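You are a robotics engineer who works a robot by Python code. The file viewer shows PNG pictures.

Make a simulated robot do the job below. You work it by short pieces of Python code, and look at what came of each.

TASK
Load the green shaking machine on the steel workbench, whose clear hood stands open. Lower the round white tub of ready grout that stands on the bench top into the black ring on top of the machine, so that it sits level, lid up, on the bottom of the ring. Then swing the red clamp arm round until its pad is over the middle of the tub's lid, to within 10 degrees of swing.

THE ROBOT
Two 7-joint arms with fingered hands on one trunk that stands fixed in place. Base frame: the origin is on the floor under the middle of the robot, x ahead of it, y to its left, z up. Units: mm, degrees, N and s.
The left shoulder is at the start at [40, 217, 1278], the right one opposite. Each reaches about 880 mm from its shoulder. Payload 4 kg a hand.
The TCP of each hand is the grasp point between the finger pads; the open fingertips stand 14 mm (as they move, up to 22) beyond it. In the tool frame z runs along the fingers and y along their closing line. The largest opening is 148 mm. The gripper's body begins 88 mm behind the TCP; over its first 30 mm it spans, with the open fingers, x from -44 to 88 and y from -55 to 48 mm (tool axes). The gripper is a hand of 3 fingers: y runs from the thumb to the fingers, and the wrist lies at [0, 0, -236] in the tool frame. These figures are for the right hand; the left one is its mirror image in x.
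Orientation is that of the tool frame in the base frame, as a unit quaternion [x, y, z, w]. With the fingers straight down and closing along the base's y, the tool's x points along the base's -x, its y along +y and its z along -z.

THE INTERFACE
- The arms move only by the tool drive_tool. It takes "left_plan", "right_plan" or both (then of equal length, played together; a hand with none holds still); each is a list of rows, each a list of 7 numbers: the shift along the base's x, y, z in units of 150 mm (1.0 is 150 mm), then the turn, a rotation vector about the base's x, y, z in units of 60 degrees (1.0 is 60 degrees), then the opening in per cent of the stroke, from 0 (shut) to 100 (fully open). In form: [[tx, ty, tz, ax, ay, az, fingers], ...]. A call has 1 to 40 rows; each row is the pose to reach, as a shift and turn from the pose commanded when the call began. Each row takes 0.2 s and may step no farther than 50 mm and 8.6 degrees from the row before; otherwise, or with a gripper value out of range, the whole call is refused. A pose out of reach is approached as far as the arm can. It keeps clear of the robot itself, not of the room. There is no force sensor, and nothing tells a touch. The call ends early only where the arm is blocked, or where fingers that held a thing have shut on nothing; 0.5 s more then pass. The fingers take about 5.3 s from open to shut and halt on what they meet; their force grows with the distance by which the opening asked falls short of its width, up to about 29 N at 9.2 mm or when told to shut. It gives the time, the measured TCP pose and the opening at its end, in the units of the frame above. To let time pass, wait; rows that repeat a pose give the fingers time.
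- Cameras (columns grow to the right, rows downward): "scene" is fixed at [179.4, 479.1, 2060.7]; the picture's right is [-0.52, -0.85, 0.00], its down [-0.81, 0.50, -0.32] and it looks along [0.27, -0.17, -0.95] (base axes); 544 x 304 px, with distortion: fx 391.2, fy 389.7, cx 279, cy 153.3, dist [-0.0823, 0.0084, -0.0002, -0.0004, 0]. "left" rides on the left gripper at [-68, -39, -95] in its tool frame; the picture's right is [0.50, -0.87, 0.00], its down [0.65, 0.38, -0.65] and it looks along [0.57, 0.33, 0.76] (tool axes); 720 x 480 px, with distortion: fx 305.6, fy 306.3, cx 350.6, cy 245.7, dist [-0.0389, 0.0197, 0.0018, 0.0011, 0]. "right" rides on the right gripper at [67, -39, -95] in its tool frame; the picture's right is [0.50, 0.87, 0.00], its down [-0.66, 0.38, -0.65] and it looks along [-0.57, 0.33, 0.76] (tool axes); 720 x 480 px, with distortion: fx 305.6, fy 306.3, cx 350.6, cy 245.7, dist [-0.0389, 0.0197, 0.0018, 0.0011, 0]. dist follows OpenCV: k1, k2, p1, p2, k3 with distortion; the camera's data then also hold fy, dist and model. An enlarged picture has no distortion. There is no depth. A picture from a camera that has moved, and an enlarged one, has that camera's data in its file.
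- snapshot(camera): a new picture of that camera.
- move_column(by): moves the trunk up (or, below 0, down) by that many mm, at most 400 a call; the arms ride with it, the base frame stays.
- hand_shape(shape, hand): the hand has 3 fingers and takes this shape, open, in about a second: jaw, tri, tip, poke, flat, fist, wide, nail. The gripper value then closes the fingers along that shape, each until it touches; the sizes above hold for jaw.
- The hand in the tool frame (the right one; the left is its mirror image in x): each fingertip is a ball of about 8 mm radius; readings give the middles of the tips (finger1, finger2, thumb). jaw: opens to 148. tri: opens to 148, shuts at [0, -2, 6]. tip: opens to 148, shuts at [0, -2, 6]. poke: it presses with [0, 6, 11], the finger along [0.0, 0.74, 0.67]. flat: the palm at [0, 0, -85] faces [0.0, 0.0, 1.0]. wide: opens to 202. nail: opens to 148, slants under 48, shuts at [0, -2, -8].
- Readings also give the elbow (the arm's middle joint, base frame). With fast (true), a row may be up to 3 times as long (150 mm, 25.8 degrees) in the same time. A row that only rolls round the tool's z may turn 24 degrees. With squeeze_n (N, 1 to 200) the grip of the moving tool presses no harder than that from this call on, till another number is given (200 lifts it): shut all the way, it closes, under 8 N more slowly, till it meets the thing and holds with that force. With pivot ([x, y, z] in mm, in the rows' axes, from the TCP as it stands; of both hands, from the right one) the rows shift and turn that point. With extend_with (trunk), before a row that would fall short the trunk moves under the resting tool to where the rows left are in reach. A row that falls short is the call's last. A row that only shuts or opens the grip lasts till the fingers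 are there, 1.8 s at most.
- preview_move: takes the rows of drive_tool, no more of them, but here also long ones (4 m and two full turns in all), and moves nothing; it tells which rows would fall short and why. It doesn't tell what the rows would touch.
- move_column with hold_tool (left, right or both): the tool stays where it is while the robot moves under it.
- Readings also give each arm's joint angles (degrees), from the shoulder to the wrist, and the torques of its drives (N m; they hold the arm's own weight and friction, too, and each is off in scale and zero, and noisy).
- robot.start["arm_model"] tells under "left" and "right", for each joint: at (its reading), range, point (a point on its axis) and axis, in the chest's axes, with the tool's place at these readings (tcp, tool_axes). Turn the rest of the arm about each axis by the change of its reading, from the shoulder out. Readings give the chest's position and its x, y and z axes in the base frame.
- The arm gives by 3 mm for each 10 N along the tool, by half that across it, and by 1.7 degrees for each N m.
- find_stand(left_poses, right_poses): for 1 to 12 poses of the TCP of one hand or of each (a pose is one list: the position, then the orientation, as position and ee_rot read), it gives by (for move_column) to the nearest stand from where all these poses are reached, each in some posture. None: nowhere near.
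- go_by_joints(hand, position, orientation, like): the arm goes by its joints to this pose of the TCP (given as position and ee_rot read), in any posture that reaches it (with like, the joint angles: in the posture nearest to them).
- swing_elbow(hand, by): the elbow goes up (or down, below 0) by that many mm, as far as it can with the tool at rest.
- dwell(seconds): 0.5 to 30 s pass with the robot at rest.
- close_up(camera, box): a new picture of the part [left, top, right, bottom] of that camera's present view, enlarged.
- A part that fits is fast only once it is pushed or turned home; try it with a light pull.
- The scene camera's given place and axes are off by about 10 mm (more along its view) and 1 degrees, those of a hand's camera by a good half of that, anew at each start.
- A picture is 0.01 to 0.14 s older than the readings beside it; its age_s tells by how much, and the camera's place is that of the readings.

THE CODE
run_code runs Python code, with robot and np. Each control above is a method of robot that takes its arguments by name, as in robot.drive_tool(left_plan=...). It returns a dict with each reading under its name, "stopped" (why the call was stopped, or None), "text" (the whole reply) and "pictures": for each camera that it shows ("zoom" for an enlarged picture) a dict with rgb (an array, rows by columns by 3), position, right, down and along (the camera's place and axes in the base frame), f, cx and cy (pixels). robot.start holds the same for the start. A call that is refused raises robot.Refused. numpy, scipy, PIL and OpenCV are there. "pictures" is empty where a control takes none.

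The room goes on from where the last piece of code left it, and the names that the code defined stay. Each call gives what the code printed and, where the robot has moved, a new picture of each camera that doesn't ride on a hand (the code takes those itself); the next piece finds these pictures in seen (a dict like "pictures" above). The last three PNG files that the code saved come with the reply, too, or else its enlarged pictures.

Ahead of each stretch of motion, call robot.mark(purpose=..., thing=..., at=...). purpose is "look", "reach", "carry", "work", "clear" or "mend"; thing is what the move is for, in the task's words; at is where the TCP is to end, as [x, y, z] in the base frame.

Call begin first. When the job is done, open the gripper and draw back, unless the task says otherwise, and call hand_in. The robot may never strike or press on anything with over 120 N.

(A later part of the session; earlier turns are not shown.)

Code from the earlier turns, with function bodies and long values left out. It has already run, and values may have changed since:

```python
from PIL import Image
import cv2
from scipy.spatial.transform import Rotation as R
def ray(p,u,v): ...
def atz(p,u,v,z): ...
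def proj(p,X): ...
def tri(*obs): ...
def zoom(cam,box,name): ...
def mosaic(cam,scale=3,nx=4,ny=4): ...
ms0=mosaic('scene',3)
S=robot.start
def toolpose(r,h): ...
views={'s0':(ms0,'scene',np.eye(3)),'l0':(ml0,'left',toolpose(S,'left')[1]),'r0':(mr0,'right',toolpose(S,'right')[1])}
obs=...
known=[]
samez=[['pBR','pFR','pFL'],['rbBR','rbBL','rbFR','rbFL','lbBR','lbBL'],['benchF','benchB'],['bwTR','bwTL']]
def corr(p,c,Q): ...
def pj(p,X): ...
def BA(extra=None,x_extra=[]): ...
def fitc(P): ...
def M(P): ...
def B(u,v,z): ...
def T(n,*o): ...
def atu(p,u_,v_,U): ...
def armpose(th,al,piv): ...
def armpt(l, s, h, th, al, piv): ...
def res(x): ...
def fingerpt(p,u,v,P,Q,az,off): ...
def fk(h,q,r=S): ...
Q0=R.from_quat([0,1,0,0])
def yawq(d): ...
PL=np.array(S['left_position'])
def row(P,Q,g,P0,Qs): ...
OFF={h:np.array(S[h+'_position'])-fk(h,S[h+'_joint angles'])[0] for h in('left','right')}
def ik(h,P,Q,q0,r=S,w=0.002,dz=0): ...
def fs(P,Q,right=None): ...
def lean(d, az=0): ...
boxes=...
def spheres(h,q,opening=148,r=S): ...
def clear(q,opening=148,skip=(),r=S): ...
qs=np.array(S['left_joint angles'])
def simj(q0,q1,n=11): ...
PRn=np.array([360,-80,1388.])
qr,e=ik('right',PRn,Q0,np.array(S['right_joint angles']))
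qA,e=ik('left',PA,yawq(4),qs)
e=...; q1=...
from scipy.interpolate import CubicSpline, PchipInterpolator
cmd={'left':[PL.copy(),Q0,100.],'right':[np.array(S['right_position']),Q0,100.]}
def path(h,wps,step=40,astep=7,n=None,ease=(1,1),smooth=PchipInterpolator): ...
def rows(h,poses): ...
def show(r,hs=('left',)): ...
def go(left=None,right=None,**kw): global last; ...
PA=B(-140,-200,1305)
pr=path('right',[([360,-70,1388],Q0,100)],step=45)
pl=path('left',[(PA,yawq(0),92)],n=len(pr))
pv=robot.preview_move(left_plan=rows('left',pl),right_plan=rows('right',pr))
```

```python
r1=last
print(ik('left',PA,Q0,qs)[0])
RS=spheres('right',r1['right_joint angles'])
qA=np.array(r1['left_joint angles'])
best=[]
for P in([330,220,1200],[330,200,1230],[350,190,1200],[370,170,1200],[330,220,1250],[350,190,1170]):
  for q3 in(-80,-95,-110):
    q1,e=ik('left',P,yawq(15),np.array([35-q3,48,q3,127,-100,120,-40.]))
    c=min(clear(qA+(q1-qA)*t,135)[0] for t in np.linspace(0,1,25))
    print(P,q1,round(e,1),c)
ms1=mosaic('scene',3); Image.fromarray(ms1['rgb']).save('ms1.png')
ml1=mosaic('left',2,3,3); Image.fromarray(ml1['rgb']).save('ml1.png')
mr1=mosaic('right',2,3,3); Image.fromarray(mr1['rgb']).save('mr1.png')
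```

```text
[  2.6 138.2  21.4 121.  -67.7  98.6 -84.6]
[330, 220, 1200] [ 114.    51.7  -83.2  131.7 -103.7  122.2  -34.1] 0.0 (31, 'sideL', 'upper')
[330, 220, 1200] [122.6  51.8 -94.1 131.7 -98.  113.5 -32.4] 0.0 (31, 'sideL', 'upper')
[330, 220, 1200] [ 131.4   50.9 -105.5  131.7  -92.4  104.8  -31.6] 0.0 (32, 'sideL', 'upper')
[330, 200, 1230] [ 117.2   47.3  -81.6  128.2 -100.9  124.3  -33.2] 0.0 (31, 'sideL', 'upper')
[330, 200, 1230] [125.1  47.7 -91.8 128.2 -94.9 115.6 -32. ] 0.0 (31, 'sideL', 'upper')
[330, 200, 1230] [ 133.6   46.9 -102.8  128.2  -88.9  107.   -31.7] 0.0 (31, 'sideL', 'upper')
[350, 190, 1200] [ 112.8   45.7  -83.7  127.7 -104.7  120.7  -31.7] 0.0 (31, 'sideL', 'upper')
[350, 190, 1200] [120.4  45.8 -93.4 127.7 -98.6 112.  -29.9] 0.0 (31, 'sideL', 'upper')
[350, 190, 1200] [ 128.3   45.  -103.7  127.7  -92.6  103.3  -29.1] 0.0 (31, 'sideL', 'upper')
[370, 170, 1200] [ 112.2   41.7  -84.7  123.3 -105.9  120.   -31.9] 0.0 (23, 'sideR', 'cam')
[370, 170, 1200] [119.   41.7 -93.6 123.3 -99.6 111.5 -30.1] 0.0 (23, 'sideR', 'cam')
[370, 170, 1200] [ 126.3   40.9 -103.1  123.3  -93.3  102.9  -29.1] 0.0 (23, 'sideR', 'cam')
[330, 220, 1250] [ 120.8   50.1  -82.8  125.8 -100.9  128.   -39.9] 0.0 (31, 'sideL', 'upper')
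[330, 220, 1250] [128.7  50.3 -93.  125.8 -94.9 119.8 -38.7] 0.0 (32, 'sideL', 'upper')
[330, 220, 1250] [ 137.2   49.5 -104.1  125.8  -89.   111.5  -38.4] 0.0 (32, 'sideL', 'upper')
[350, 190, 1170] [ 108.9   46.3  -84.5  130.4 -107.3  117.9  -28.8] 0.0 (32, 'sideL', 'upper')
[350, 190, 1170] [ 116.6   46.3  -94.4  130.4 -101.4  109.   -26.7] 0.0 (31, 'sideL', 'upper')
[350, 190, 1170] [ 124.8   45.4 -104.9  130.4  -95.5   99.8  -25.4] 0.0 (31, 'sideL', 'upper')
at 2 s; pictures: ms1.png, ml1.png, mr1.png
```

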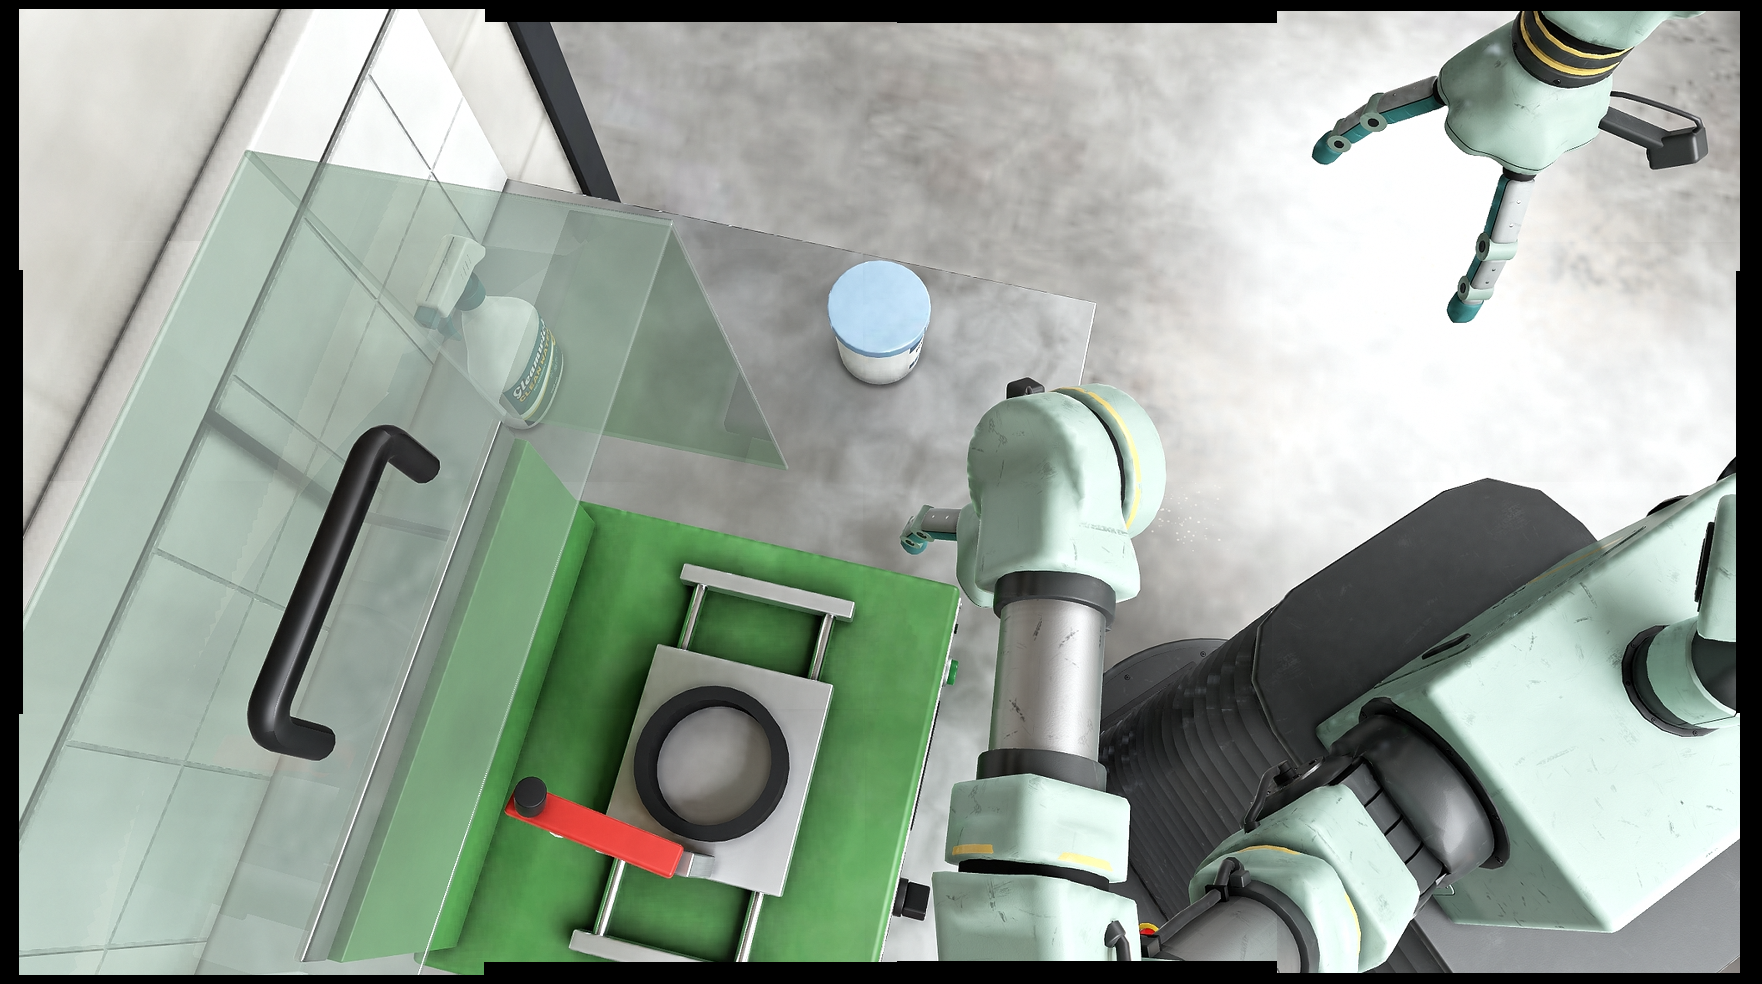

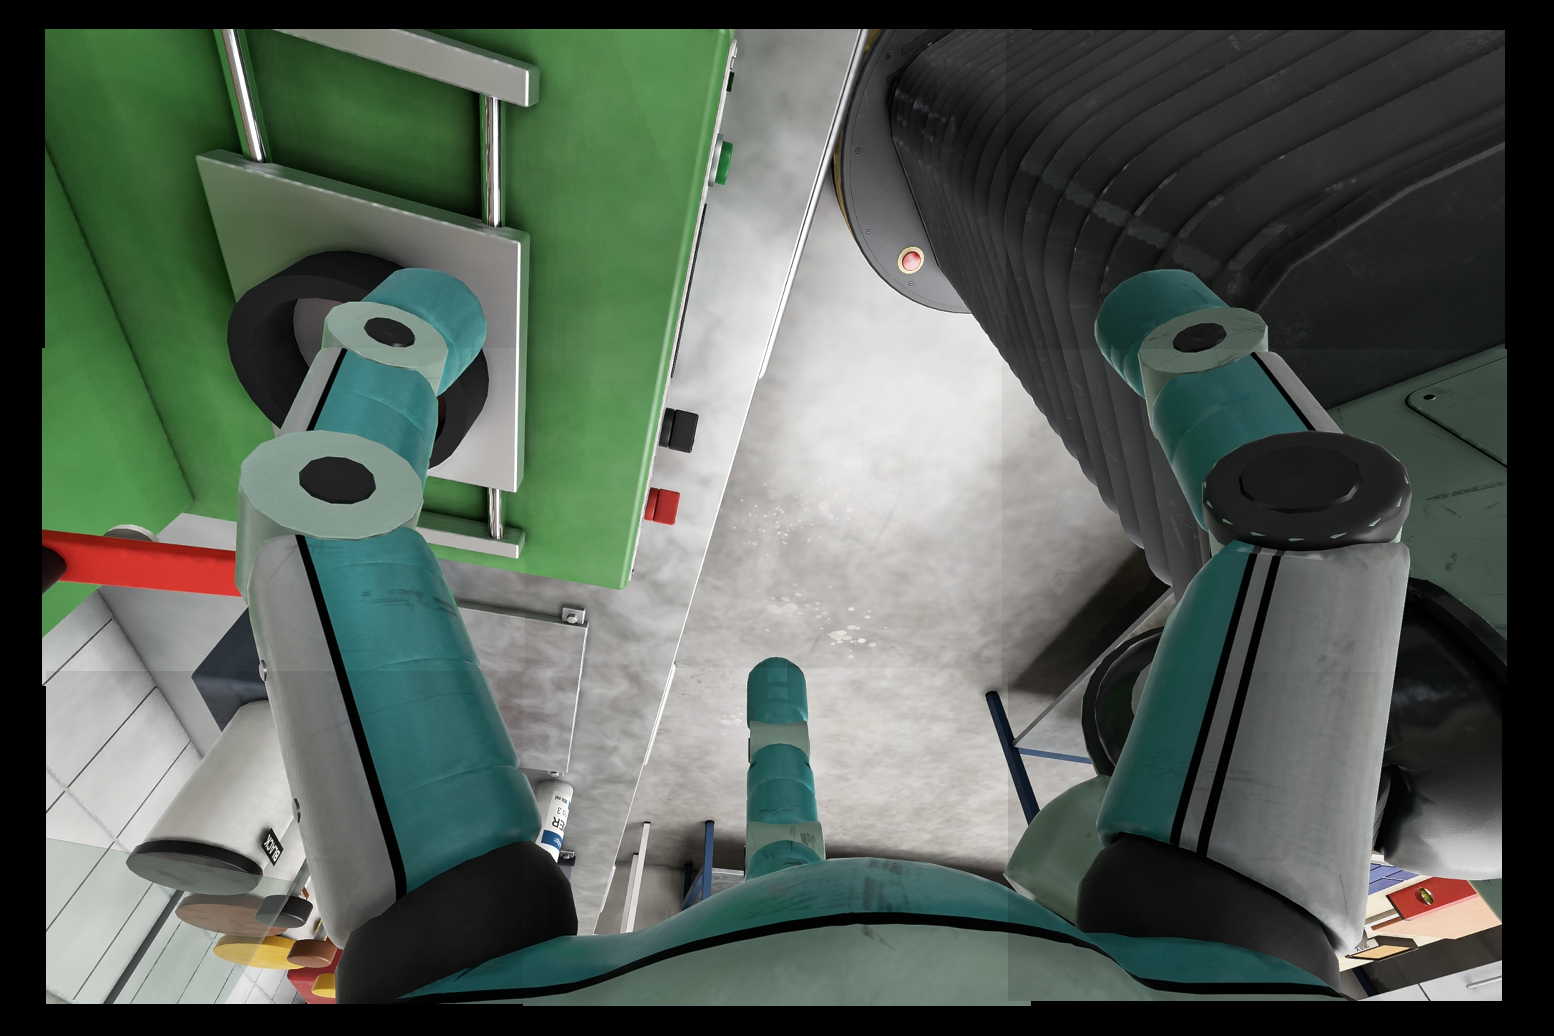

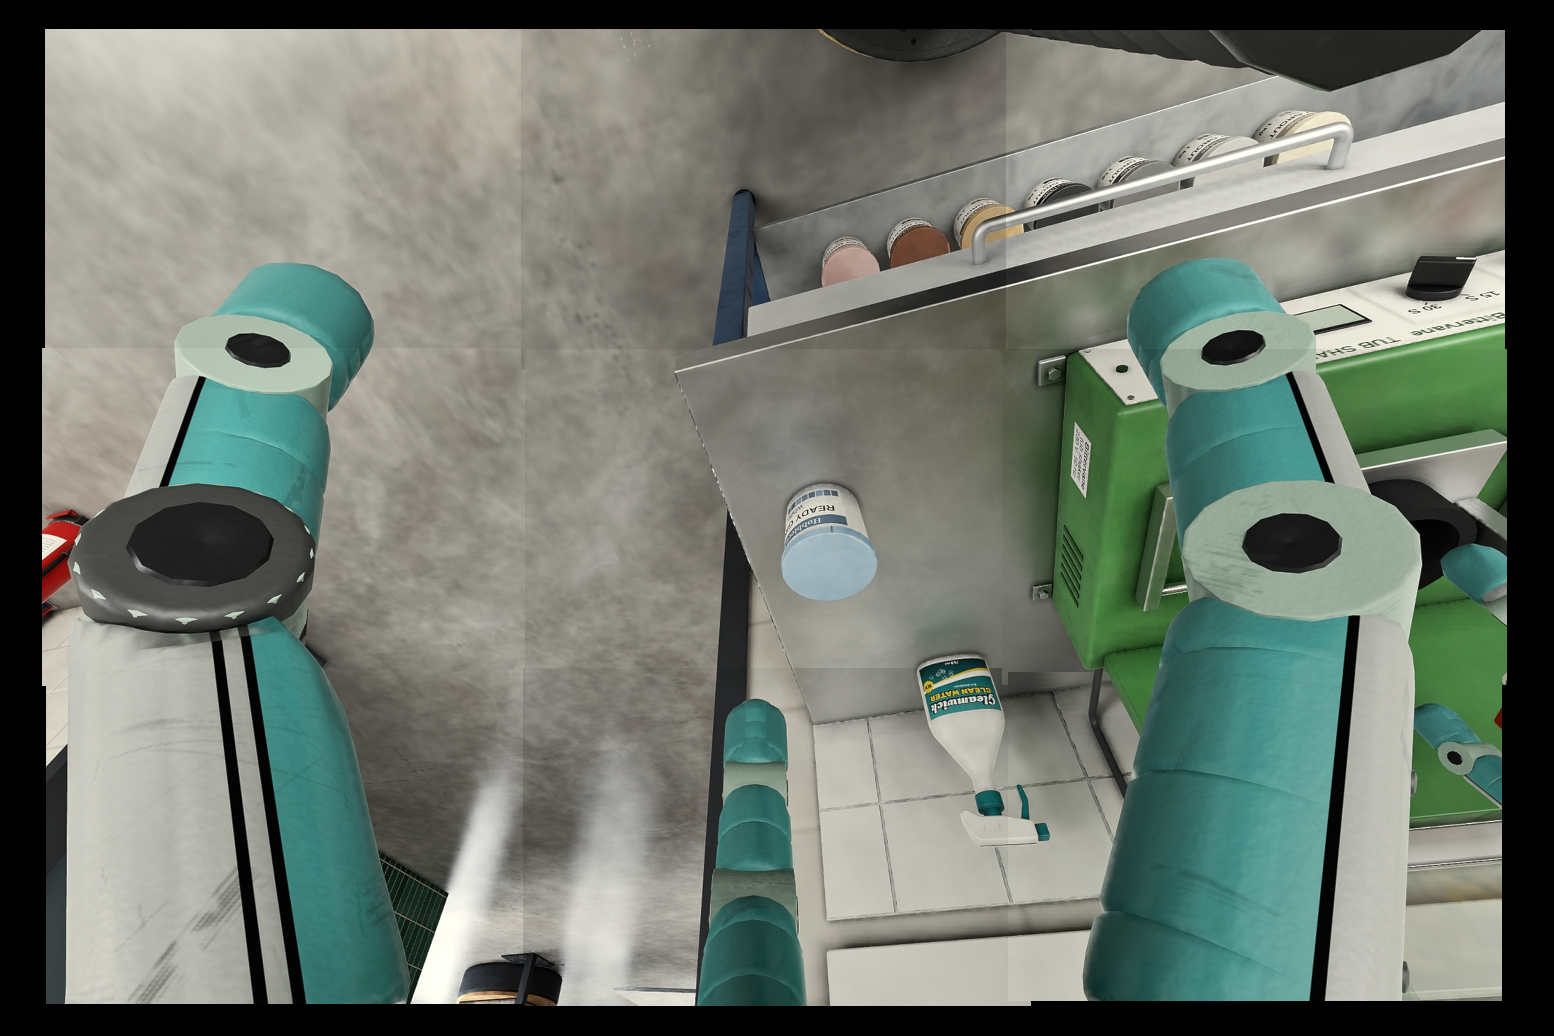

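```python
views['l1']=(ml1,'left',toolpose(r1,'left')[1]); views['r1']=(mr1,'right',toolpose(r1,'right')[1])
def add(v,d):
    for n,u in d.items(): obs.setdefault(n,{})[v]=u
add('s0',{'rbFR':(854,602),'rbFL':(851,619)})
add('l1',{'pBR':(196,156),'pFR':(521,241),'pFL':(516,492),'rbFR':(529,71),'rbFL':(529,107),'lbFL':(519,558),'lbFR':(519,544),'bolt':(572,618),'estop':(911,260),'bplate':(587,625)})
add('l0',{'lbFL':(650,536),'lbFR':(652,523),'bolt':(659,601),'estop':(962,261),'bplate':(672,608)})
add('r1',{'benchF':(675,372),'benchB':(815,724),'lid':(829,565),'rbBR':(1144,611),'rbBL':(1156,609),'bwBase':(1104,655),'boltF':(1053,374),'boltB':(1044,594),'lamp':(1122,369),'screw':(1131,398),'tile':(880,802)})
add('r0',{'boltF':(957,285),'boltB':(973,546),'lamp':(1021,267),'screw':(1024,293),'tile':(806,775)})
del obs['bwTR']['r0']; del obs['bwTR']; samez[3]=['boltF','boltB']; samez[1]+=['lbFL','lbFR']
P_,Q_=toolpose(r1,'right')
for t,u in zip(r1['right_fingertips'],[(1462,310),(1325,152)]): known.append(('s0',P_+Q_@np.array(t),u,3.0))
P_,Q_=toolpose(r1,'left'); known.append(('s0',P_+Q_@np.array(r1['left_fingertips'][0]),(914,541),3.0))
known.append(('r1',P_+Q_@np.array(r1['left_fingertips'][0]),(1436,722),6.0)); known.append(('r1',P_+Q_@np.array(r1['left_fingertips'][2]),(1469,566),6.0))
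C,V,X,_=BA()
O=(X['pBR']+X['pFL'])/2; print(O)
for U in(-188,-195): print(M(atu(V['s0'],788,469,U)))
print(M([40,217,1278]))
```

```text
cost 17.46535107511856
scene [-0.0, -0.99, 12.12, -0.61, 0.4, -0.23]
left [-6.77, 0.6, -7.9, 0.13, 0.01, -0.25]
right [2.91, -1.79, -0.17, 0.21, -0.17, 0.26]
pBR [ 456.4  541.4 1054.4] [[-0.1, -0.5], [-0.6, 0.4], [-2.4, -0.1], [0.4, 0.5]]
pFR [ 346.2  429.4 1054.2] [[0.3, -0.9], [0.7, 1.0], [-0.9, -0.1]]
pFL [ 220.1  555.  1054.4] [[-1.4, -0.8], [-0.2, 1.4], [-0.8, -0.9], [0.5, 0.3]]
rbBR [ 512.4  487.8 1042.9] [[0.3, 0.1], [-0.1, 0.7], [0.2, -0.1]]
rbBL [ 503.3  497.2 1042.9] [[0.1, -1.3], [0.0, 0.2], [1.4, -0.2]]
rbFR [ 400.4  375.9 1043. ] [[0.4, -0.4], [0.5, 0.1], [0.2, 1.5], [-0.3, -0.3]]
rbFL [ 389.6  385.6 1043. ] [[-0.8, -0.2], [1.5, -0.7], [0.1, 0.1], [0.4, -0.7]]
lbBR [ 286.3  713.9 1043. ] [[0.3, 0.8], [-0.3, -1.0]]
lbBL [ 276.6  723.4 1043. ] [[-0.6, 0.1], [0.7, -0.4]]
benchF [585.6 -48.  896.2] [[-0.1, -1.0], [0.0, -0.9], [0.6, 0.4]]
benchB [1072.5  443.3  896.2] [[-0.2, -0.1], [0.4, -0.8], [-0.5, 0.2]]
lid [664.9 187.6 991.7] [[0.3, 1.4], [0.1, 0.9], [-0.9, 0.1]]
bwBase [ 598.6  539.4 1025.1] [[0.3, 2.0], [-3.8, 0.6], [0.4, 0.6]]
bwTL [ 329.2  805.4 1237.7] [[-0.7, -0.6], [0.6, 0.2]]
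hingeL [ 336.4  813.7 1271.9] [[0.7, 0.7], [-0.6, -0.2]]
lbFL [ 164.3  611.2 1043. ] [[-0.1, -0.4], [0.1, 0.4]]
lbFR [ 175.7  600.4 1043. ] [[-0.3, -0.1], [0.3, 0.2]]
bolt [-20.1 754.6 907.7] [[0.0, 0.0], [-0.0, -0.0]]
estop [-73.1 202.  273.7] [[0.0, 0.6], [-0.0, -0.6]]
bplate [-41.6 749.5 905.3] [[0.0, 0.1], [-0.0, -0.1]]
boltF [389.9 289.  902.7] [[0.2, 0.0], [-0.2, -0.0]]
boltB [630.  530.3 902.7] [[-0.2, -0.1], [0.2, 0.0]]
lamp [344.3 298.1 962.7] [[0.1, -0.1], [-0.1, 0.1]]
screw [ 353.7  290.5 1009.2] [[-0.1, 0.1], [0.1, -0.1]]
tile [1005.4  507.8 1046.5] [[-0.2, 0.6], [0.2, -0.5]]
known [-1.4 -0.8]
known [ 1.5 -1.3]
known [ 0.9 -0.7]
known [-5.3  0.4]
known [-0.3 -0.6]
known [2.5 0.2]
known [0.5 1.1]
known [-0.5 -3. ]
known [2.7 3.1]
[ 338.2  548.2 1054.4]
[-188.   -33.2 1310.2]
[-195.   -29.6 1289. ]
[ -21.8 -445.1 1278. ]
at 2 s; pictures: none, as the robot has not moved
```

```python
def simrows(poses,q,skip=('tub',),every=1,r=S):
    worst=(999,)
    for i,(P,Q,g) in enumerate(poses):
        q,e=ik('left',P,Q,q,r); c=clear(q,g*1.48,skip,r); worst=min(worst,c[0])
        if every and (i%every==0 or i==len(poses)-1): print(i,np.array(P),M(P),q,round(e,1),'elb',M(fk('left',q,r)[2][3]),c[:2])
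    print('worst',worst); return q
save=[*cmd['left']]
PB=np.array([350,185,1185.]); QB=yawq(15)
qB,e=ik('left',PB,QB,np.array([122,45,-98,129,-98,107,-28.])); print(qB,min(clear(qA+(qB-qA)*t,135)[0] for t in np.linspace(0,1,25)))
simj(qA,qB,9)
cmd['left']=[PB,QB,92]; YG=yawq(22)
p1=path('left',[([520,165,1105],yawq(20),92),([665,188,1035],YG,92)]); q=simrows(p1,qB,every=2)
cmd['left']=[np.array([665,188,978.]),YG,70]; q,e=ik('left',cmd['left'][0],YG,q); print(q,e)
p2=path('left',[([660,187,1015],YG,70),([520,170,1110],YG,70),([385,270,1190],YG,70),([345,430,1205],YG,70),([338,548,1200],YG,70)]); q=simrows(p2,q,every=2)
q,e=ik('left',[338,548,1135],YG,q); print(q,e,clear(q,125)[:3])
cmd['left']=save
```

```text
[121.4  45.  -97.6 129.  -97.4 106.6 -26.9] (31, 'sideL', 'upper')
0.0 [ 294.9  307.6 1306.7] [-138.8 -201.2 1306.7] tilt 0 wr [-138.  -206.9 1544.8] elb [  61.9  465.2 1545. ] [(78, 'sideR', 'finger'), (141, 'front', 'wrist')]
0.12 [ 279.7  356.5 1290.3] [ -93.6 -177.2 1290.3] tilt 10 wr [ -53.5 -169.4 1524.7] elb [  10.9  516.7 1484.5] [(75, 'sideR', 'cam'), (112, 'front', 'wrist')]
0.25 [ 275.6  373.8 1256.5] [ -78.5 -167.9 1256.5] tilt 20 wr [  -4.1 -139.7 1480.2] elb [  -5.3  554.4 1410.1] [(72, 'sideR', 'cam'), (102, 'sideL', 'fore')]
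0.38 [ 286.5  359.6 1221. ] [ -96.3 -170.3 1221. ] tilt 28 wr [   0.1 -117.5 1430.7] elb [  15.7  576.1 1339.7] [(61, 'sideR', 'cam'), (73, 'sideL', 'fore')]
0.5 [ 305.9  321.1 1195.6] [-137.1 -183.9 1195.6] tilt 33 wr [ -36.6 -107.5 1395.1] elb [  67.4  581.  1290.2] [(37, 'sideR', 'cam'), (51, 'sideL', 'fore')]
0.62 [ 323.8  270.9 1183.2] [-185.2 -206.9 1183.2] tilt 33 wr [ -98.5 -116.6 1383. ] elb [ 136.2  569.4 1273.4] [(33, 'sideL', 'upper'), (55, 'sideR', 'cam')]
0.75 [ 334.8  223.4 1179.5] [-226.5 -232.9 1179.5] tilt 27 wr [-166.1 -148.3 1391.3] elb [ 205.   542.6 1293.2] [(51, 'sideR', 'wrist'), (52, 'sideL', 'upper')]
0.88 [ 341.3  191.8 1179.6] [-253.3 -250.7 1179.6] tilt 16 wr [-223.7 -198.4 1408.6] elb [ 257.2  503.  1345.6] [(84, 'sideR', 'fore'), (93, 'arm', 'upper')]
1.0 [ 350.  185. 1185.] [-264.3 -249.4 1185. ] tilt 0 wr [-263.6 -255.  1423.1] elb [ 280.3  453.1 1419.6] [(74, 'sideR', 'fore'), (139, 'front', 'upper')]
0 [ 363.3  181.7 1178.8] [-276.  -242.4 1178.8] [120.3  44.  -98.6 126.9 -98.6 105.9 -27.4] 0.0 elb [ -34.1 -107.2 1416.6] [(66, 'sideR', 'fore'), (141, 'front', 'upper')]
2 [ 423.6  170.7 1150.6] [-326.5 -207.7 1150.6] [ 115.6   39.5 -102.5  116.1 -102.8  103.   -31. ] 0.0 elb [ -68.9 -104.2 1401.2] [(37, 'sideR', 'fore'), (131, 'Rfinger', 'wrist')]
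4 [ 491.2  165.5 1118.7] [-378.3 -163.8 1118.7] [ 110.6   34.4 -105.6  101.9 -105.   100.1  -37.3] 0.0 elb [-106.9 -104.9 1381.5] [(19, 'sideR', 'fore'), (127, 'body', 'finger')]
6 [ 558.8  166.9 1086.4] [-425.2 -115.1 1086.4] [ 105.5   28.6 -107.7   84.6 -105.2   97.8  -46.3] 0.0 elb [-147.4 -111.  1358.2] [(21, 'sideR', 'upper'), (151, 'body', 'finger')]
8 [ 625.6  177.8 1054.2] [-464.9  -60.3 1054.2] [ 100.    21.3 -109.3   62.4 -103.8   96.9  -59.5] 0.0 elb [-193.9 -126.1 1328.6] [(28, 'sideR', 'upper'), (142, 'bench', 'finger')]
10 [ 665.  188. 1035.] [-485.7  -25.3 1035. ] [  95.9   14.5 -110.2   42.8 -102.2   98.1  -72. ] 0.0 elb [-232.8 -147.  1304. ] [(56, 'sideR', 'upper'), (123, 'bench', 'finger')]
worst (19, 'sideR', 'fore')
[  90.1   13.8 -109.4   40.8 -102.7   92.7  -70.3] 7.158321867798957e-06
0 [663.9 187.7 993.8] [-485.1  -26.3  993.8] [  91.8   14.4 -109.6   42.4 -102.6   94.   -70. ] 0.0 elb [-234.2 -146.8 1278.9] [(57, 'sideR', 'upper'), (82, 'bench', 'finger')]
2 [ 629.   181.7 1052.2] [-464.6  -55.1 1052.2] [  99.6   21.2 -109.2   61.1 -103.8   97.   -60.4] 0.0 elb [-194.7 -126.2 1326.4] [(28, 'sideR', 'upper'), (140, 'bench', 'finger')]
4 [ 559.7  172.5 1089.1] [-422.  -110.5 1089.1] [ 105.6   29.2 -107.4   84.5 -105.5   98.5  -46. ] 0.0 elb [-143.7 -109.7 1358.4] [(20, 'sideR', 'fore'), (162, 'body', 'finger')]
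6 [ 491.6  175.6 1127.9] [-371.4 -156.3 1127.9] [ 111.4   35.7 -105.2  101.6 -105.1  101.7  -36.8] 0.0 elb [ -98.1 -103.8 1384.6] [(15, 'sideR', 'fore'), (138, 'body', 'finger')]
8 [ 432.3  212.7 1164.2] [-303.2 -171.8 1164.2] [ 118.1   44.8 -104.2  113.9 -103.3  106.3  -35.5] 0.0 elb [ -33.6 -101.8 1402.8] [(40, 'sideR', 'fore'), (133, 'body', 'finger')]
10 [ 385.  270. 1190.] [-229.3 -164.4 1190. ] [ 125.6   55.7 -105.6  121.2 -102.9  112.8  -41.8] 0.0 elb [  42.9 -108.6 1404.6] [(74, 'sideR', 'fore'), (99, 'sideL', 'upper')]
12 [ 359.5  344.  1200.6] [-159.  -129.9 1200.6] [ 133.8   67.2 -111.1  121.3 -107.9  122.   -57.2] 0.0 elb [ 115.7 -124.4 1385.7] [(32, 'sideR', 'cam'), (50, 'sideL', 'upper')]
14 [ 345.8  421.8 1204.9] [ -94.5  -84.3 1204.9] [ 143.2   76.3 -119.   115.9 -118.7  133.7  -78.1] 0.0 elb [ 167.1 -143.1 1358.4] [(-4, 'sideR', 'cam'), (46, 'sideL', 'upper')]
16 [ 339.4  500.6 1203.4] [ -34.4  -32.9 1203.4] [ 152.7   82.4 -127.8  106.3 -133.6  145.2 -101.9] 0.0 elb [ 195.1 -156.6 1333.1] [(33, 'sideL', 'fore'), (57, 'sideR', 'cam')]
18 [ 338.  548. 1200.] [   0.    -0.3 1200. ] [ 157.3   84.4 -132.5   98.7 -142.   149.8 -115.6] 0.0 elb [ 202.8 -160.7 1323. ] [(16, 'sideL', 'fore'), (17, 'post', 'finger')]
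worst (-4, 'sideR', 'cam')
[ 153.5   89.6 -135.8  103.4 -136.9  136.7 -105.2] 5.0725055103617185e-05 [(2, 'arm', 'palm'), (13, 'post', 'finger'), (16, 'sideL', 'fore')]
at 2 s; pictures: none, as the robot has not moved
```

```python
boxes['arm']=[(55,92),(20,125),(1145,1205)]; boxes['knob']=[(44,78),(82,116),(1190,1236)]
for PB,yw,q3 in(([350,150,1190],0,-100),([350,150,1190],10,-110),([370,130,1180],10,-105),([350,150,1170],0,-110)):
    PB=np.array(PB,float); QB=yawq(yw)
    qB,e=ik('left',PB,QB,np.array([22-q3,40,q3,129,-98,107,-28.])); print(PB,qB,min(clear(qA+(qB-qA)*t,135)[0] for t in np.linspace(0,1,25)),clear(qB)[:3])
    cmd['left']=[PB,QB,92]
    p1=path('left',[([530,125,1100],QB,92),([665,188,1035],QB,92)]); q=simrows(p1,qB,every=0)
    cmd['left']=[np.array([665,188,978.]),QB,70]; q,e=ik('left',cmd['left'][0],QB,q); print(q,e)
    p2=path('left',[([660,186,1015],QB,70),([500,135,1110],QB,70),([335,290,1190],QB,70),([300,440,1205],YG,70),([338,548,1200],YG,70)]); q=simrows(p2,q,every=0)
    q,e=ik('left',[338,548,1135],YG,q); print(q,e,clear(q,125)[:3])
cmd['left']=save
```

```text
[ 350.  150. 1190.] [121.5  38.9 -96.6 127.4 -95.2 104.2 -36.6] (32, 'sideL', 'upper') [(73, 'sideR', 'fore'), (123, 'Rfinger', 'wrist'), (132, 'front', 'upper')]
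worst (25, 'sideR', 'upper')
[  90.6   13.6 -111.2   40.8 -100.6   91.8  -92.2] 7.127422243155125e-06
worst (16, 'sideL', 'fore')
[ 147.4   89.6 -129.6  103.4 -137.1  136.8 -105.3] 5.633136519706338e-05 [(13, 'post', 'finger'), (16, 'sideL', 'fore'), (24, 'arm', 'palm')]
[ 350.  150. 1190.] [ 126.1   38.3 -102.5  127.4  -91.4   98.7  -26.3] (32, 'sideL', 'upper') [(80, 'sideR', 'fore'), (122, 'front', 'upper'), (123, 'Rfinger', 'wrist')]
worst (30, 'sideR', 'upper')
[  91.9   13.  -115.7   40.8  -95.6   89.7  -81.9] 7.069138962488121e-06
worst (17, 'post', 'finger')
[ 156.1   89.6 -138.4  103.4 -136.9  136.6 -105.2] 4.790722966245216e-05 [(13, 'post', 'finger'), (16, 'sideL', 'fore'), (24, 'arm', 'palm')]
[ 370.  130. 1180.] [ 121.2   34.9 -100.1  123.4  -95.1  100.4  -26.2] (22, 'sideR', 'cam') [(69, 'sideR', 'upper'), (102, 'Rfinger', 'wrist'), (132, 'front', 'upper')]
worst (27, 'sideR', 'upper')
[  91.2   13.3 -113.2   40.8  -98.4   90.8  -82. ] 7.09760987130887e-06
worst (16, 'sideL', 'fore')
[ 151.6   89.6 -133.8  103.4 -137.   136.7 -105.3] 5.25869266659865e-05 [(13, 'post', 'finger'), (16, 'sideL', 'fore'), (24, 'arm', 'palm')]
[ 350.  150. 1170.] [ 123.9   38.4 -103.6  129.2  -93.5   96.4  -33.8] (32, 'sideL', 'upper') [(75, 'sideR', 'fore'), (122, 'Rfinger', 'wrist'), (127, 'front', 'upper')]
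worst (30, 'sideR', 'upper')
[  91.9   13.  -115.8   40.8  -95.5   89.6  -91.9] 7.067720767565959e-06
worst (16, 'sideL', 'fore')
[ 155.5   89.6 -137.7  103.4 -136.9  136.6 -105.2] 4.860241784659484e-05 [(13, 'post', 'finger'), (16, 'sideL', 'fore'), (24, 'arm', 'palm')]
at 2 s; pictures: none, as the robot has not moved
```

```python
PB=np.array([350,150,1190.]); QB=yawq(10)
r=robot.go_by_joints(hand='left',position=PB.tolist(),orientation=QB.as_quat().tolist(),like=[126.1,38.3,-102.5,127.4,-91.4,98.7,-26.3])
last=r2=r; show(r); print(r['text'][:300])
cmd['left']=[PB,QB,92]
qB=np.array(r['left_joint angles']); print(fk('left',qB,r)[0]+OFF['left'])
p1=path('left',[([530,125,1105],QB,92),([665,188,1035],QB,92)]); q=simrows(p1,qB,every=2)
print(robot.preview_move(left_plan=rows('left',p1+[([665,188,978],QB,92)]))['text'])
```

```text
Traceback (most recent call last):
  File "code21", line 3, in <module>
    r=robot.go_by_joints(hand='left',position=PB.tolist(),orientation=QB.as_quat().tolist(),like=[126.1,38.3,-102.5,127.4,-91.4,98.7,-26.3])
Refused: it found no way there; nothing moved
at 2 s; pictures: scene
```

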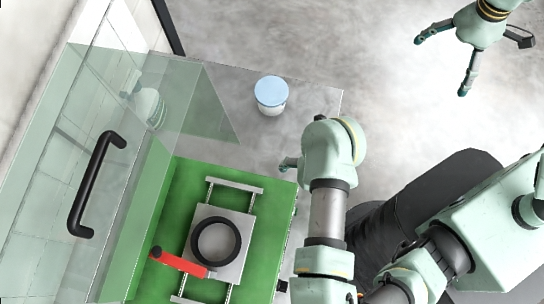

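```python
cmd['left']=save
print(cmd['left'][0],fs(PB,QB),fs([330,250,1220],QB),fs([420,170,1150],QB))
def pv(poses): 
    t=robot.preview_move(left_plan=rows('left',poses))['text']; return t.split('\nleft fingertips')[0]
print(pv([(PB,QB,92)]))
jp=[]
for t in np.linspace(0,1,13)[1:]:
    P_,Q_,_=fk('left',qA+(np.array([126.1,38.3,-102.5,127.4,-91.4,98.7,-26.3])-qA)*t); jp.append((P_+OFF['left'],R.from_matrix(Q_),92))
print(pv(jp+[([530,125,1105],QB,92),([665,188,1035],QB,92)]))
for via in([[300,420,1170],[330,300,1130]],[[330,250,1100]],[[260,450,1200],[300,330,1100]],[[320,520,1200],[320,400,1150]]):
    print(via,pv([(v_,QB,92) for v_ in via]+[([400,170,1100],QB,92),([530,125,1080],QB,92),([665,188,1035],QB,92)]))
```

```text
[ 296.6  307.6 1305. ] 0.0 0.0 0.0
every row is in reach
every row is in reach
[[300, 420, 1170], [330, 300, 1130]] left hand would fall short: row 4, 5 (row 4: joint 1, 2 at its end (1 is at the shoulder); short by 78.0 mm and 0.0 degrees; another posture of the arm reaches the last pose; with extend_with the robot looks for a place from which the rows are in reach)
[[330, 250, 1100]] left hand would fall short: row 3, 4 (row 3: joint 1, 2 at its end (1 is at the shoulder); short by 78.0 mm and 0.0 degrees; another posture of the arm reaches the last pose; with extend_with the robot looks for a place from which the rows are in reach)
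[[260, 450, 1200], [300, 330, 1100]] every row is in reach
[[320, 520, 1200], [320, 400, 1150]] left hand would fall short: row 4, 5 (row 4: joint 1, 2 at its end (1 is at the shoulder); short by 77.0 mm and 0.0 degrees; another posture of the arm reaches the last pose; with extend_with the robot looks for a place from which the rows are in reach)
at 2 s; pictures: scene
```

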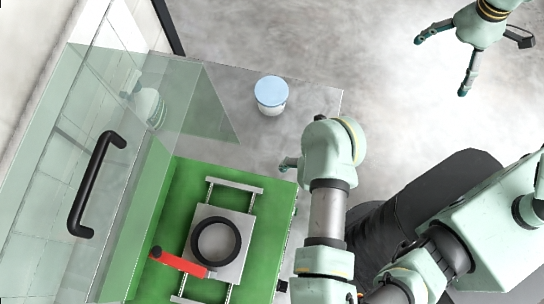

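```python
pa=path('left',jp+[([530,125,1105],QB,92),([665,188,1035],QB,92)],step=30,astep=5); q=simrows(pa,qA,every=2)
pb=path('left',[([260,450,1200],QB,92),([300,330,1100],QB,92),([400,170,1100],QB,92),([530,125,1080],QB,92),([665,188,1035],QB,92)],step=30); q=simrows(pb,qA,every=2)
```

```text
0 [ 294.6  313.7 1304.8] [-134.3 -197.1 1304.8] [  2.2 133.5  24.6 121.1 -71.8 102.7 -81.9] 0.0 elb [ 145.7 -251.8 1538.6] [(82, 'sideR', 'finger'), (136, 'front', 'wrist')]
2 [ 286.9  338.1 1299.8] [-111.6 -185.2 1299.8] [  9.1 126.8  18.6 121.6 -74.1 103.9 -78.3] 0.0 elb [ 185.  -248.  1505.3] [(86, 'sideR', 'finger'), (120, 'front', 'wrist')]
4 [ 281.   359.4 1286. ] [ -92.5 -174.3 1286. ] [ 18.1 118.6  10.5 121.9 -76.8 105.3 -74. ] 0.0 elb [ 221.2 -240.1 1457.5] [(72, 'sideR', 'cam'), (108, 'front', 'wrist')]
6 [ 281.5  367.3 1262.9] [ -87.2 -168.4 1262.9] [ 29.1 110.3  -0.6 122.4 -78.5 105.1 -69. ] 0.0 elb [ 243.8 -227.7 1402.6] [(68, 'sideR', 'cam'), (95, 'sideL', 'fore')]
8 [ 291.2  356.9 1232.8] [-101.4 -168.9 1232.8] [ 39.6 105.3 -16.1 123.1 -75.2  98.2 -65. ] 0.0 elb [ 251.3 -218.5 1364. ] [(59, 'sideR', 'cam'), (80, 'sideL', 'fore')]
10 [ 313.6  313.1 1205.6] [-148.2 -184.2 1205.6] [ 22.6  96.8  -3.1 124.  -73.4  92.2 -58.8] 0.0 elb [ 224.7 -180.2 1327.4] [(34, 'sideR', 'cam'), (55, 'sideL', 'fore')]
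12 [ 331.5  257.  1195. ] [-200.4 -211.4 1195. ] [-12.3 111.6  17.9 124.8 -55.5  71.7 -62.6] 0.0 elb [ 172.7 -166.4 1411.3] [(51, 'sideR', 'wrist'), (68, 'sideL', 'upper')]
14 [ 340.   199.4 1192. ] [-247.1 -246.2 1192. ] [-26.  125.3  29.8 125.7 -49.2  63.7 -60.3] 0.0 elb [  95.  -155.2 1466.9] [(47, 'sideR', 'wrist'), (87, 'sideL', 'upper')]
16 [ 341.5  164.  1190.1] [-273.1 -270.3 1190.1] [-30.6 135.8  37.9 126.3 -52.2  62.5 -52.3] 0.0 elb [  33.9 -161.7 1501.6] [(95, 'sideR', 'wrist'), (116, 'front', 'upper')]
18 [ 343.2  148.7 1188.5] [-285.  -280.  1188.5] [-30.1 145.   40.3 126.8 -55.7  62.4 -44.9] 0.0 elb [ -10.8 -185.2 1534.5] [(119, 'sideR', 'fore'), (123, 'front', 'upper')]
20 [ 346.1  148.8 1189.3] [-287.  -277.9 1189.3] [-34.1 147.   50.1 127.5 -69.3  71.9 -33.1] 0.0 elb [ -34.4 -181.4 1530.6] [(118, 'sideR', 'fore'), (121, 'front', 'upper')]
22 [ 379.5  144.9 1178.3] [-313.5 -257.1 1178.3] [-45.4 147.   61.  122.5 -83.1  84.2 -29.8] 0.0 elb [ -67.5 -152.4 1492. ] [(88, 'sideR', 'fore'), (113, 'Rfinger', 'wrist')]
24 [ 433.   135.5 1152.9] [-358.  -226.  1152.9] [-61.6 147.   73.4 112.6 -97.7  97.2 -35.2] 0.0 elb [-103.4 -119.7 1423.2] [(51, 'sideR', 'fore'), (96, 'Rfinger', 'wrist')]
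26 [ 486.4  128.  1126.6] [-401.2 -193.8 1126.6] [ -66.   147.    72.2  105.  -100.1   94.1  -40.7] 19.6 elb [-110.8 -112.1 1399.9] [(33, 'sideR', 'fore'), (118, 'Rfinger', 'wrist')]
28 [ 540.   125.4 1100. ] [-441.1 -157.8 1100. ] [-66.  147.   65.8  99.2 -96.6  84.6 -44.5] 46.6 elb [-110.6 -110.9 1396.8] [(19, 'sideR', 'fore'), (133, 'body', 'finger')]
30 [ 591.6  140.3 1073.8] [-467.2 -110.9 1073.8] [-66.  147.   59.6  93.2 -92.6  76.7 -49.4] 68.1 elb [-110.  -109.8 1393.9] [(5, 'sideR', 'fore'), (132, 'body', 'finger')]
32 [ 638.5  168.3 1049.2] [-480.8  -58.  1049.2] [-66.  147.   53.6  87.4 -88.1  70.  -54.9] 86.2 elb [-109.1 -108.6 1391.1] [(-9, 'sideR', 'fore'), (127, 'body', 'finger')]
34 [ 665.  188. 1035.] [-485.7  -25.3 1035. ] [-66.  147.   50.1  84.2 -85.1  66.2 -58.2] 97.7 elb [-108.4 -107.9 1389.5] [(-16, 'sideR', 'fore'), (123, 'body', 'finger')]
worst (-16, 'sideR', 'fore')
0 [ 293.6  318.5 1301.1] [-130.2 -194.4 1301.1] [  2.1 133.5  23.9 121.4 -72.7 103.1 -83.4] 0.0 elb [ 145.1 -251.3 1538.7] [(81, 'sideR', 'finger'), (136, 'front', 'wrist')]
2 [ 280.6  366.8 1281.2] [ -86.9 -169.3 1281.2] [  9.1 127.9  14.1 122.8 -79.5 106.3 -86.7] 0.0 elb [ 182.6 -250.2 1509.5] [(84, 'sideR', 'cam'), (119, 'front', 'wrist')]
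4 [ 267.8  417.2 1251.7] [ -42.3 -142.6 1251.7] [ 18.3 123.3   0.3 123.3 -86.9 107.8 -89.8] 0.0 elb [ 216.8 -253.5 1477.2] [(73, 'sideR', 'cam'), (111, 'front', 'wrist')]
6 [ 260.   449.8 1204.1] [ -13.9 -124.9 1204.1] [ 25.7 119.3 -13.7 125.6 -93.  104.2 -88.3] 0.0 elb [ 238.6 -251.6 1445.6] [(82, 'sideR', 'cam'), (83, 'post', 'finger')]
8 [ 268.1  422.5 1153.4] [ -38.8 -138.5 1153.4] [ 20.3 112.7 -11.6 132.7 -98.2  99.6 -75.7] 0.0 elb [ 230.1 -218.9 1414.8] [(43, 'ring', 'finger'), (72, 'sideR', 'cam')]
10 [ 282.5  377.4 1117.1] [ -80.8 -160.5 1117.1] [  -1.3  111.3    4.9  138.4 -100.1   91.2  -59.6] 0.0 elb [ 193.  -181.9 1411.7] [(8, 'ring', 'finger'), (78, 'body', 'finger')]
12 [ 302.3  324.5 1100. ] [-132.2 -184.  1100. ] [-22.8 120.2  20.9 140.7 -97.2  77.9 -43. ] 0.0 elb [ 124.6 -154.8 1444.2] [(45, 'ring', 'finger'), (61, 'body', 'finger')]
14 [ 327.1  270.  1100. ] [-188.1 -205.3 1100. ] [-34.4 130.8  32.2 138.9 -93.   70.4 -31.8] 0.0 elb [  49.2 -142.7 1470.1] [(61, 'body', 'finger'), (104, 'ring', 'finger')]
16 [ 356.4  217.9 1100. ] [-245.7 -221.5 1100. ] [-41.8 140.6  40.  133.8 -89.1  66.7 -25.8] 0.0 elb [ -21.1 -141.8 1481.7] [(72, 'body', 'finger'), (90, 'sideR', 'fore')]
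18 [ 395.7  173.  1100. ] [-305.2 -225.7 1100. ] [-49.2 147.   48.2 124.8 -87.9  69.7 -25.9] 0.0 elb [ -76.2 -139.1 1470.3] [(67, 'sideR', 'fore'), (90, 'body', 'finger')]
20 [ 448.1  144.7 1095.4] [-362.2 -208.9 1095.4] [ -65.7  147.    67.3  112.4 -100.2   88.9  -33. ] 0.0 elb [-110.2 -111.7 1399.1] [(40, 'sideR', 'fore'), (106, 'body', 'finger')]
22 [ 504.4  127.5 1085.3] [-414.4 -181.4 1085.3] [-66.  147.   64.6 104.9 -97.4  83.2 -38.8] 32.6 elb [-110.5 -110.7 1396.3] [(26, 'sideR', 'fore'), (114, 'body', 'finger')]
24 [ 562.3  128.5 1072.1] [-454.7 -139.9 1072.1] [-66.  147.   60.7  97.8 -94.1  77.3 -44.7] 60.3 elb [-110.1 -110.  1394.4] [(13, 'sideR', 'fore'), (126, 'body', 'finger')]
26 [ 615.3  149.9 1055.1] [-477.3  -87.3 1055.1] [-66.  147.   55.9  91.  -90.2  71.7 -51.1] 80.3 elb [-109.5 -109.  1392.1] [(-2, 'sideR', 'fore'), (129, 'body', 'finger')]
28 [ 656.6  180.3 1038.6] [-485.2  -36.7 1038.6] [-66.  147.   51.1  85.4 -86.1  67.2 -56.9] 94.7 elb [-108.7 -108.1 1390. ] [(-14, 'sideR', 'fore'), (125, 'body', 'finger')]
29 [ 665.  188. 1035.] [-485.7  -25.3 1035. ] [-66.  147.   50.1  84.2 -85.1  66.2 -58.2] 97.7 elb [-108.4 -107.9 1389.5] [(-16, 'sideR', 'fore'), (123, 'body', 'finger')]
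worst (-16, 'sideR', 'fore')
at 2 s; pictures: none, as the robot has not moved
```

```python
im=cv2.copyMakeBorder(ms0['rgb'],200,200,0,300,cv2.BORDER_CONSTANT)
for h in('left','right'):
    P_,Q_,pts=fk(h,S[h+'_joint angles'])
    for i,p_ in enumerate(pts):
        u=pj(V['s0'],p_+OFF[h])+[0,200]; cv2.circle(im,tuple(u.astype(int)),6,(255,0,0),-1); cv2.putText(im,str(i+1),tuple((u+8).astype(int)),0,1,(255,0,0),2)
Image.fromarray(im).save('ov.png')
zl3=zoom('left',[0,360,160,480],'zl3')
zl4=zoom('left',[470,260,720,440],'zl4')
```

```text
zl3 (482, 720, 3) {'position': array([ 361.6,  268.4, 1401.9]), 'right': array([-0.5, -0.9,  0. ]), 'down': array([-0.7,  0.4,  0.7]), 'along': array([-0.6,  0.3, -0.8]), 'f': 1203.3, 'cx': 1443.4, 'cy': -452.9, 'age_s': 0.017}
zl4 (482, 720, 3) {'position': array([ 361.6,  268.4, 1401.9]), 'right': array([-0.5, -0.9,  0. ]), 'down': array([-0.7,  0.4,  0.7]), 'along': array([-0.6,  0.3, -0.8]), 'f': 806.6, 'cx': -270.5, 'cy': -35.9, 'age_s': 0.017}
at 2 s; pictures: zl3.png, zl4.png
```

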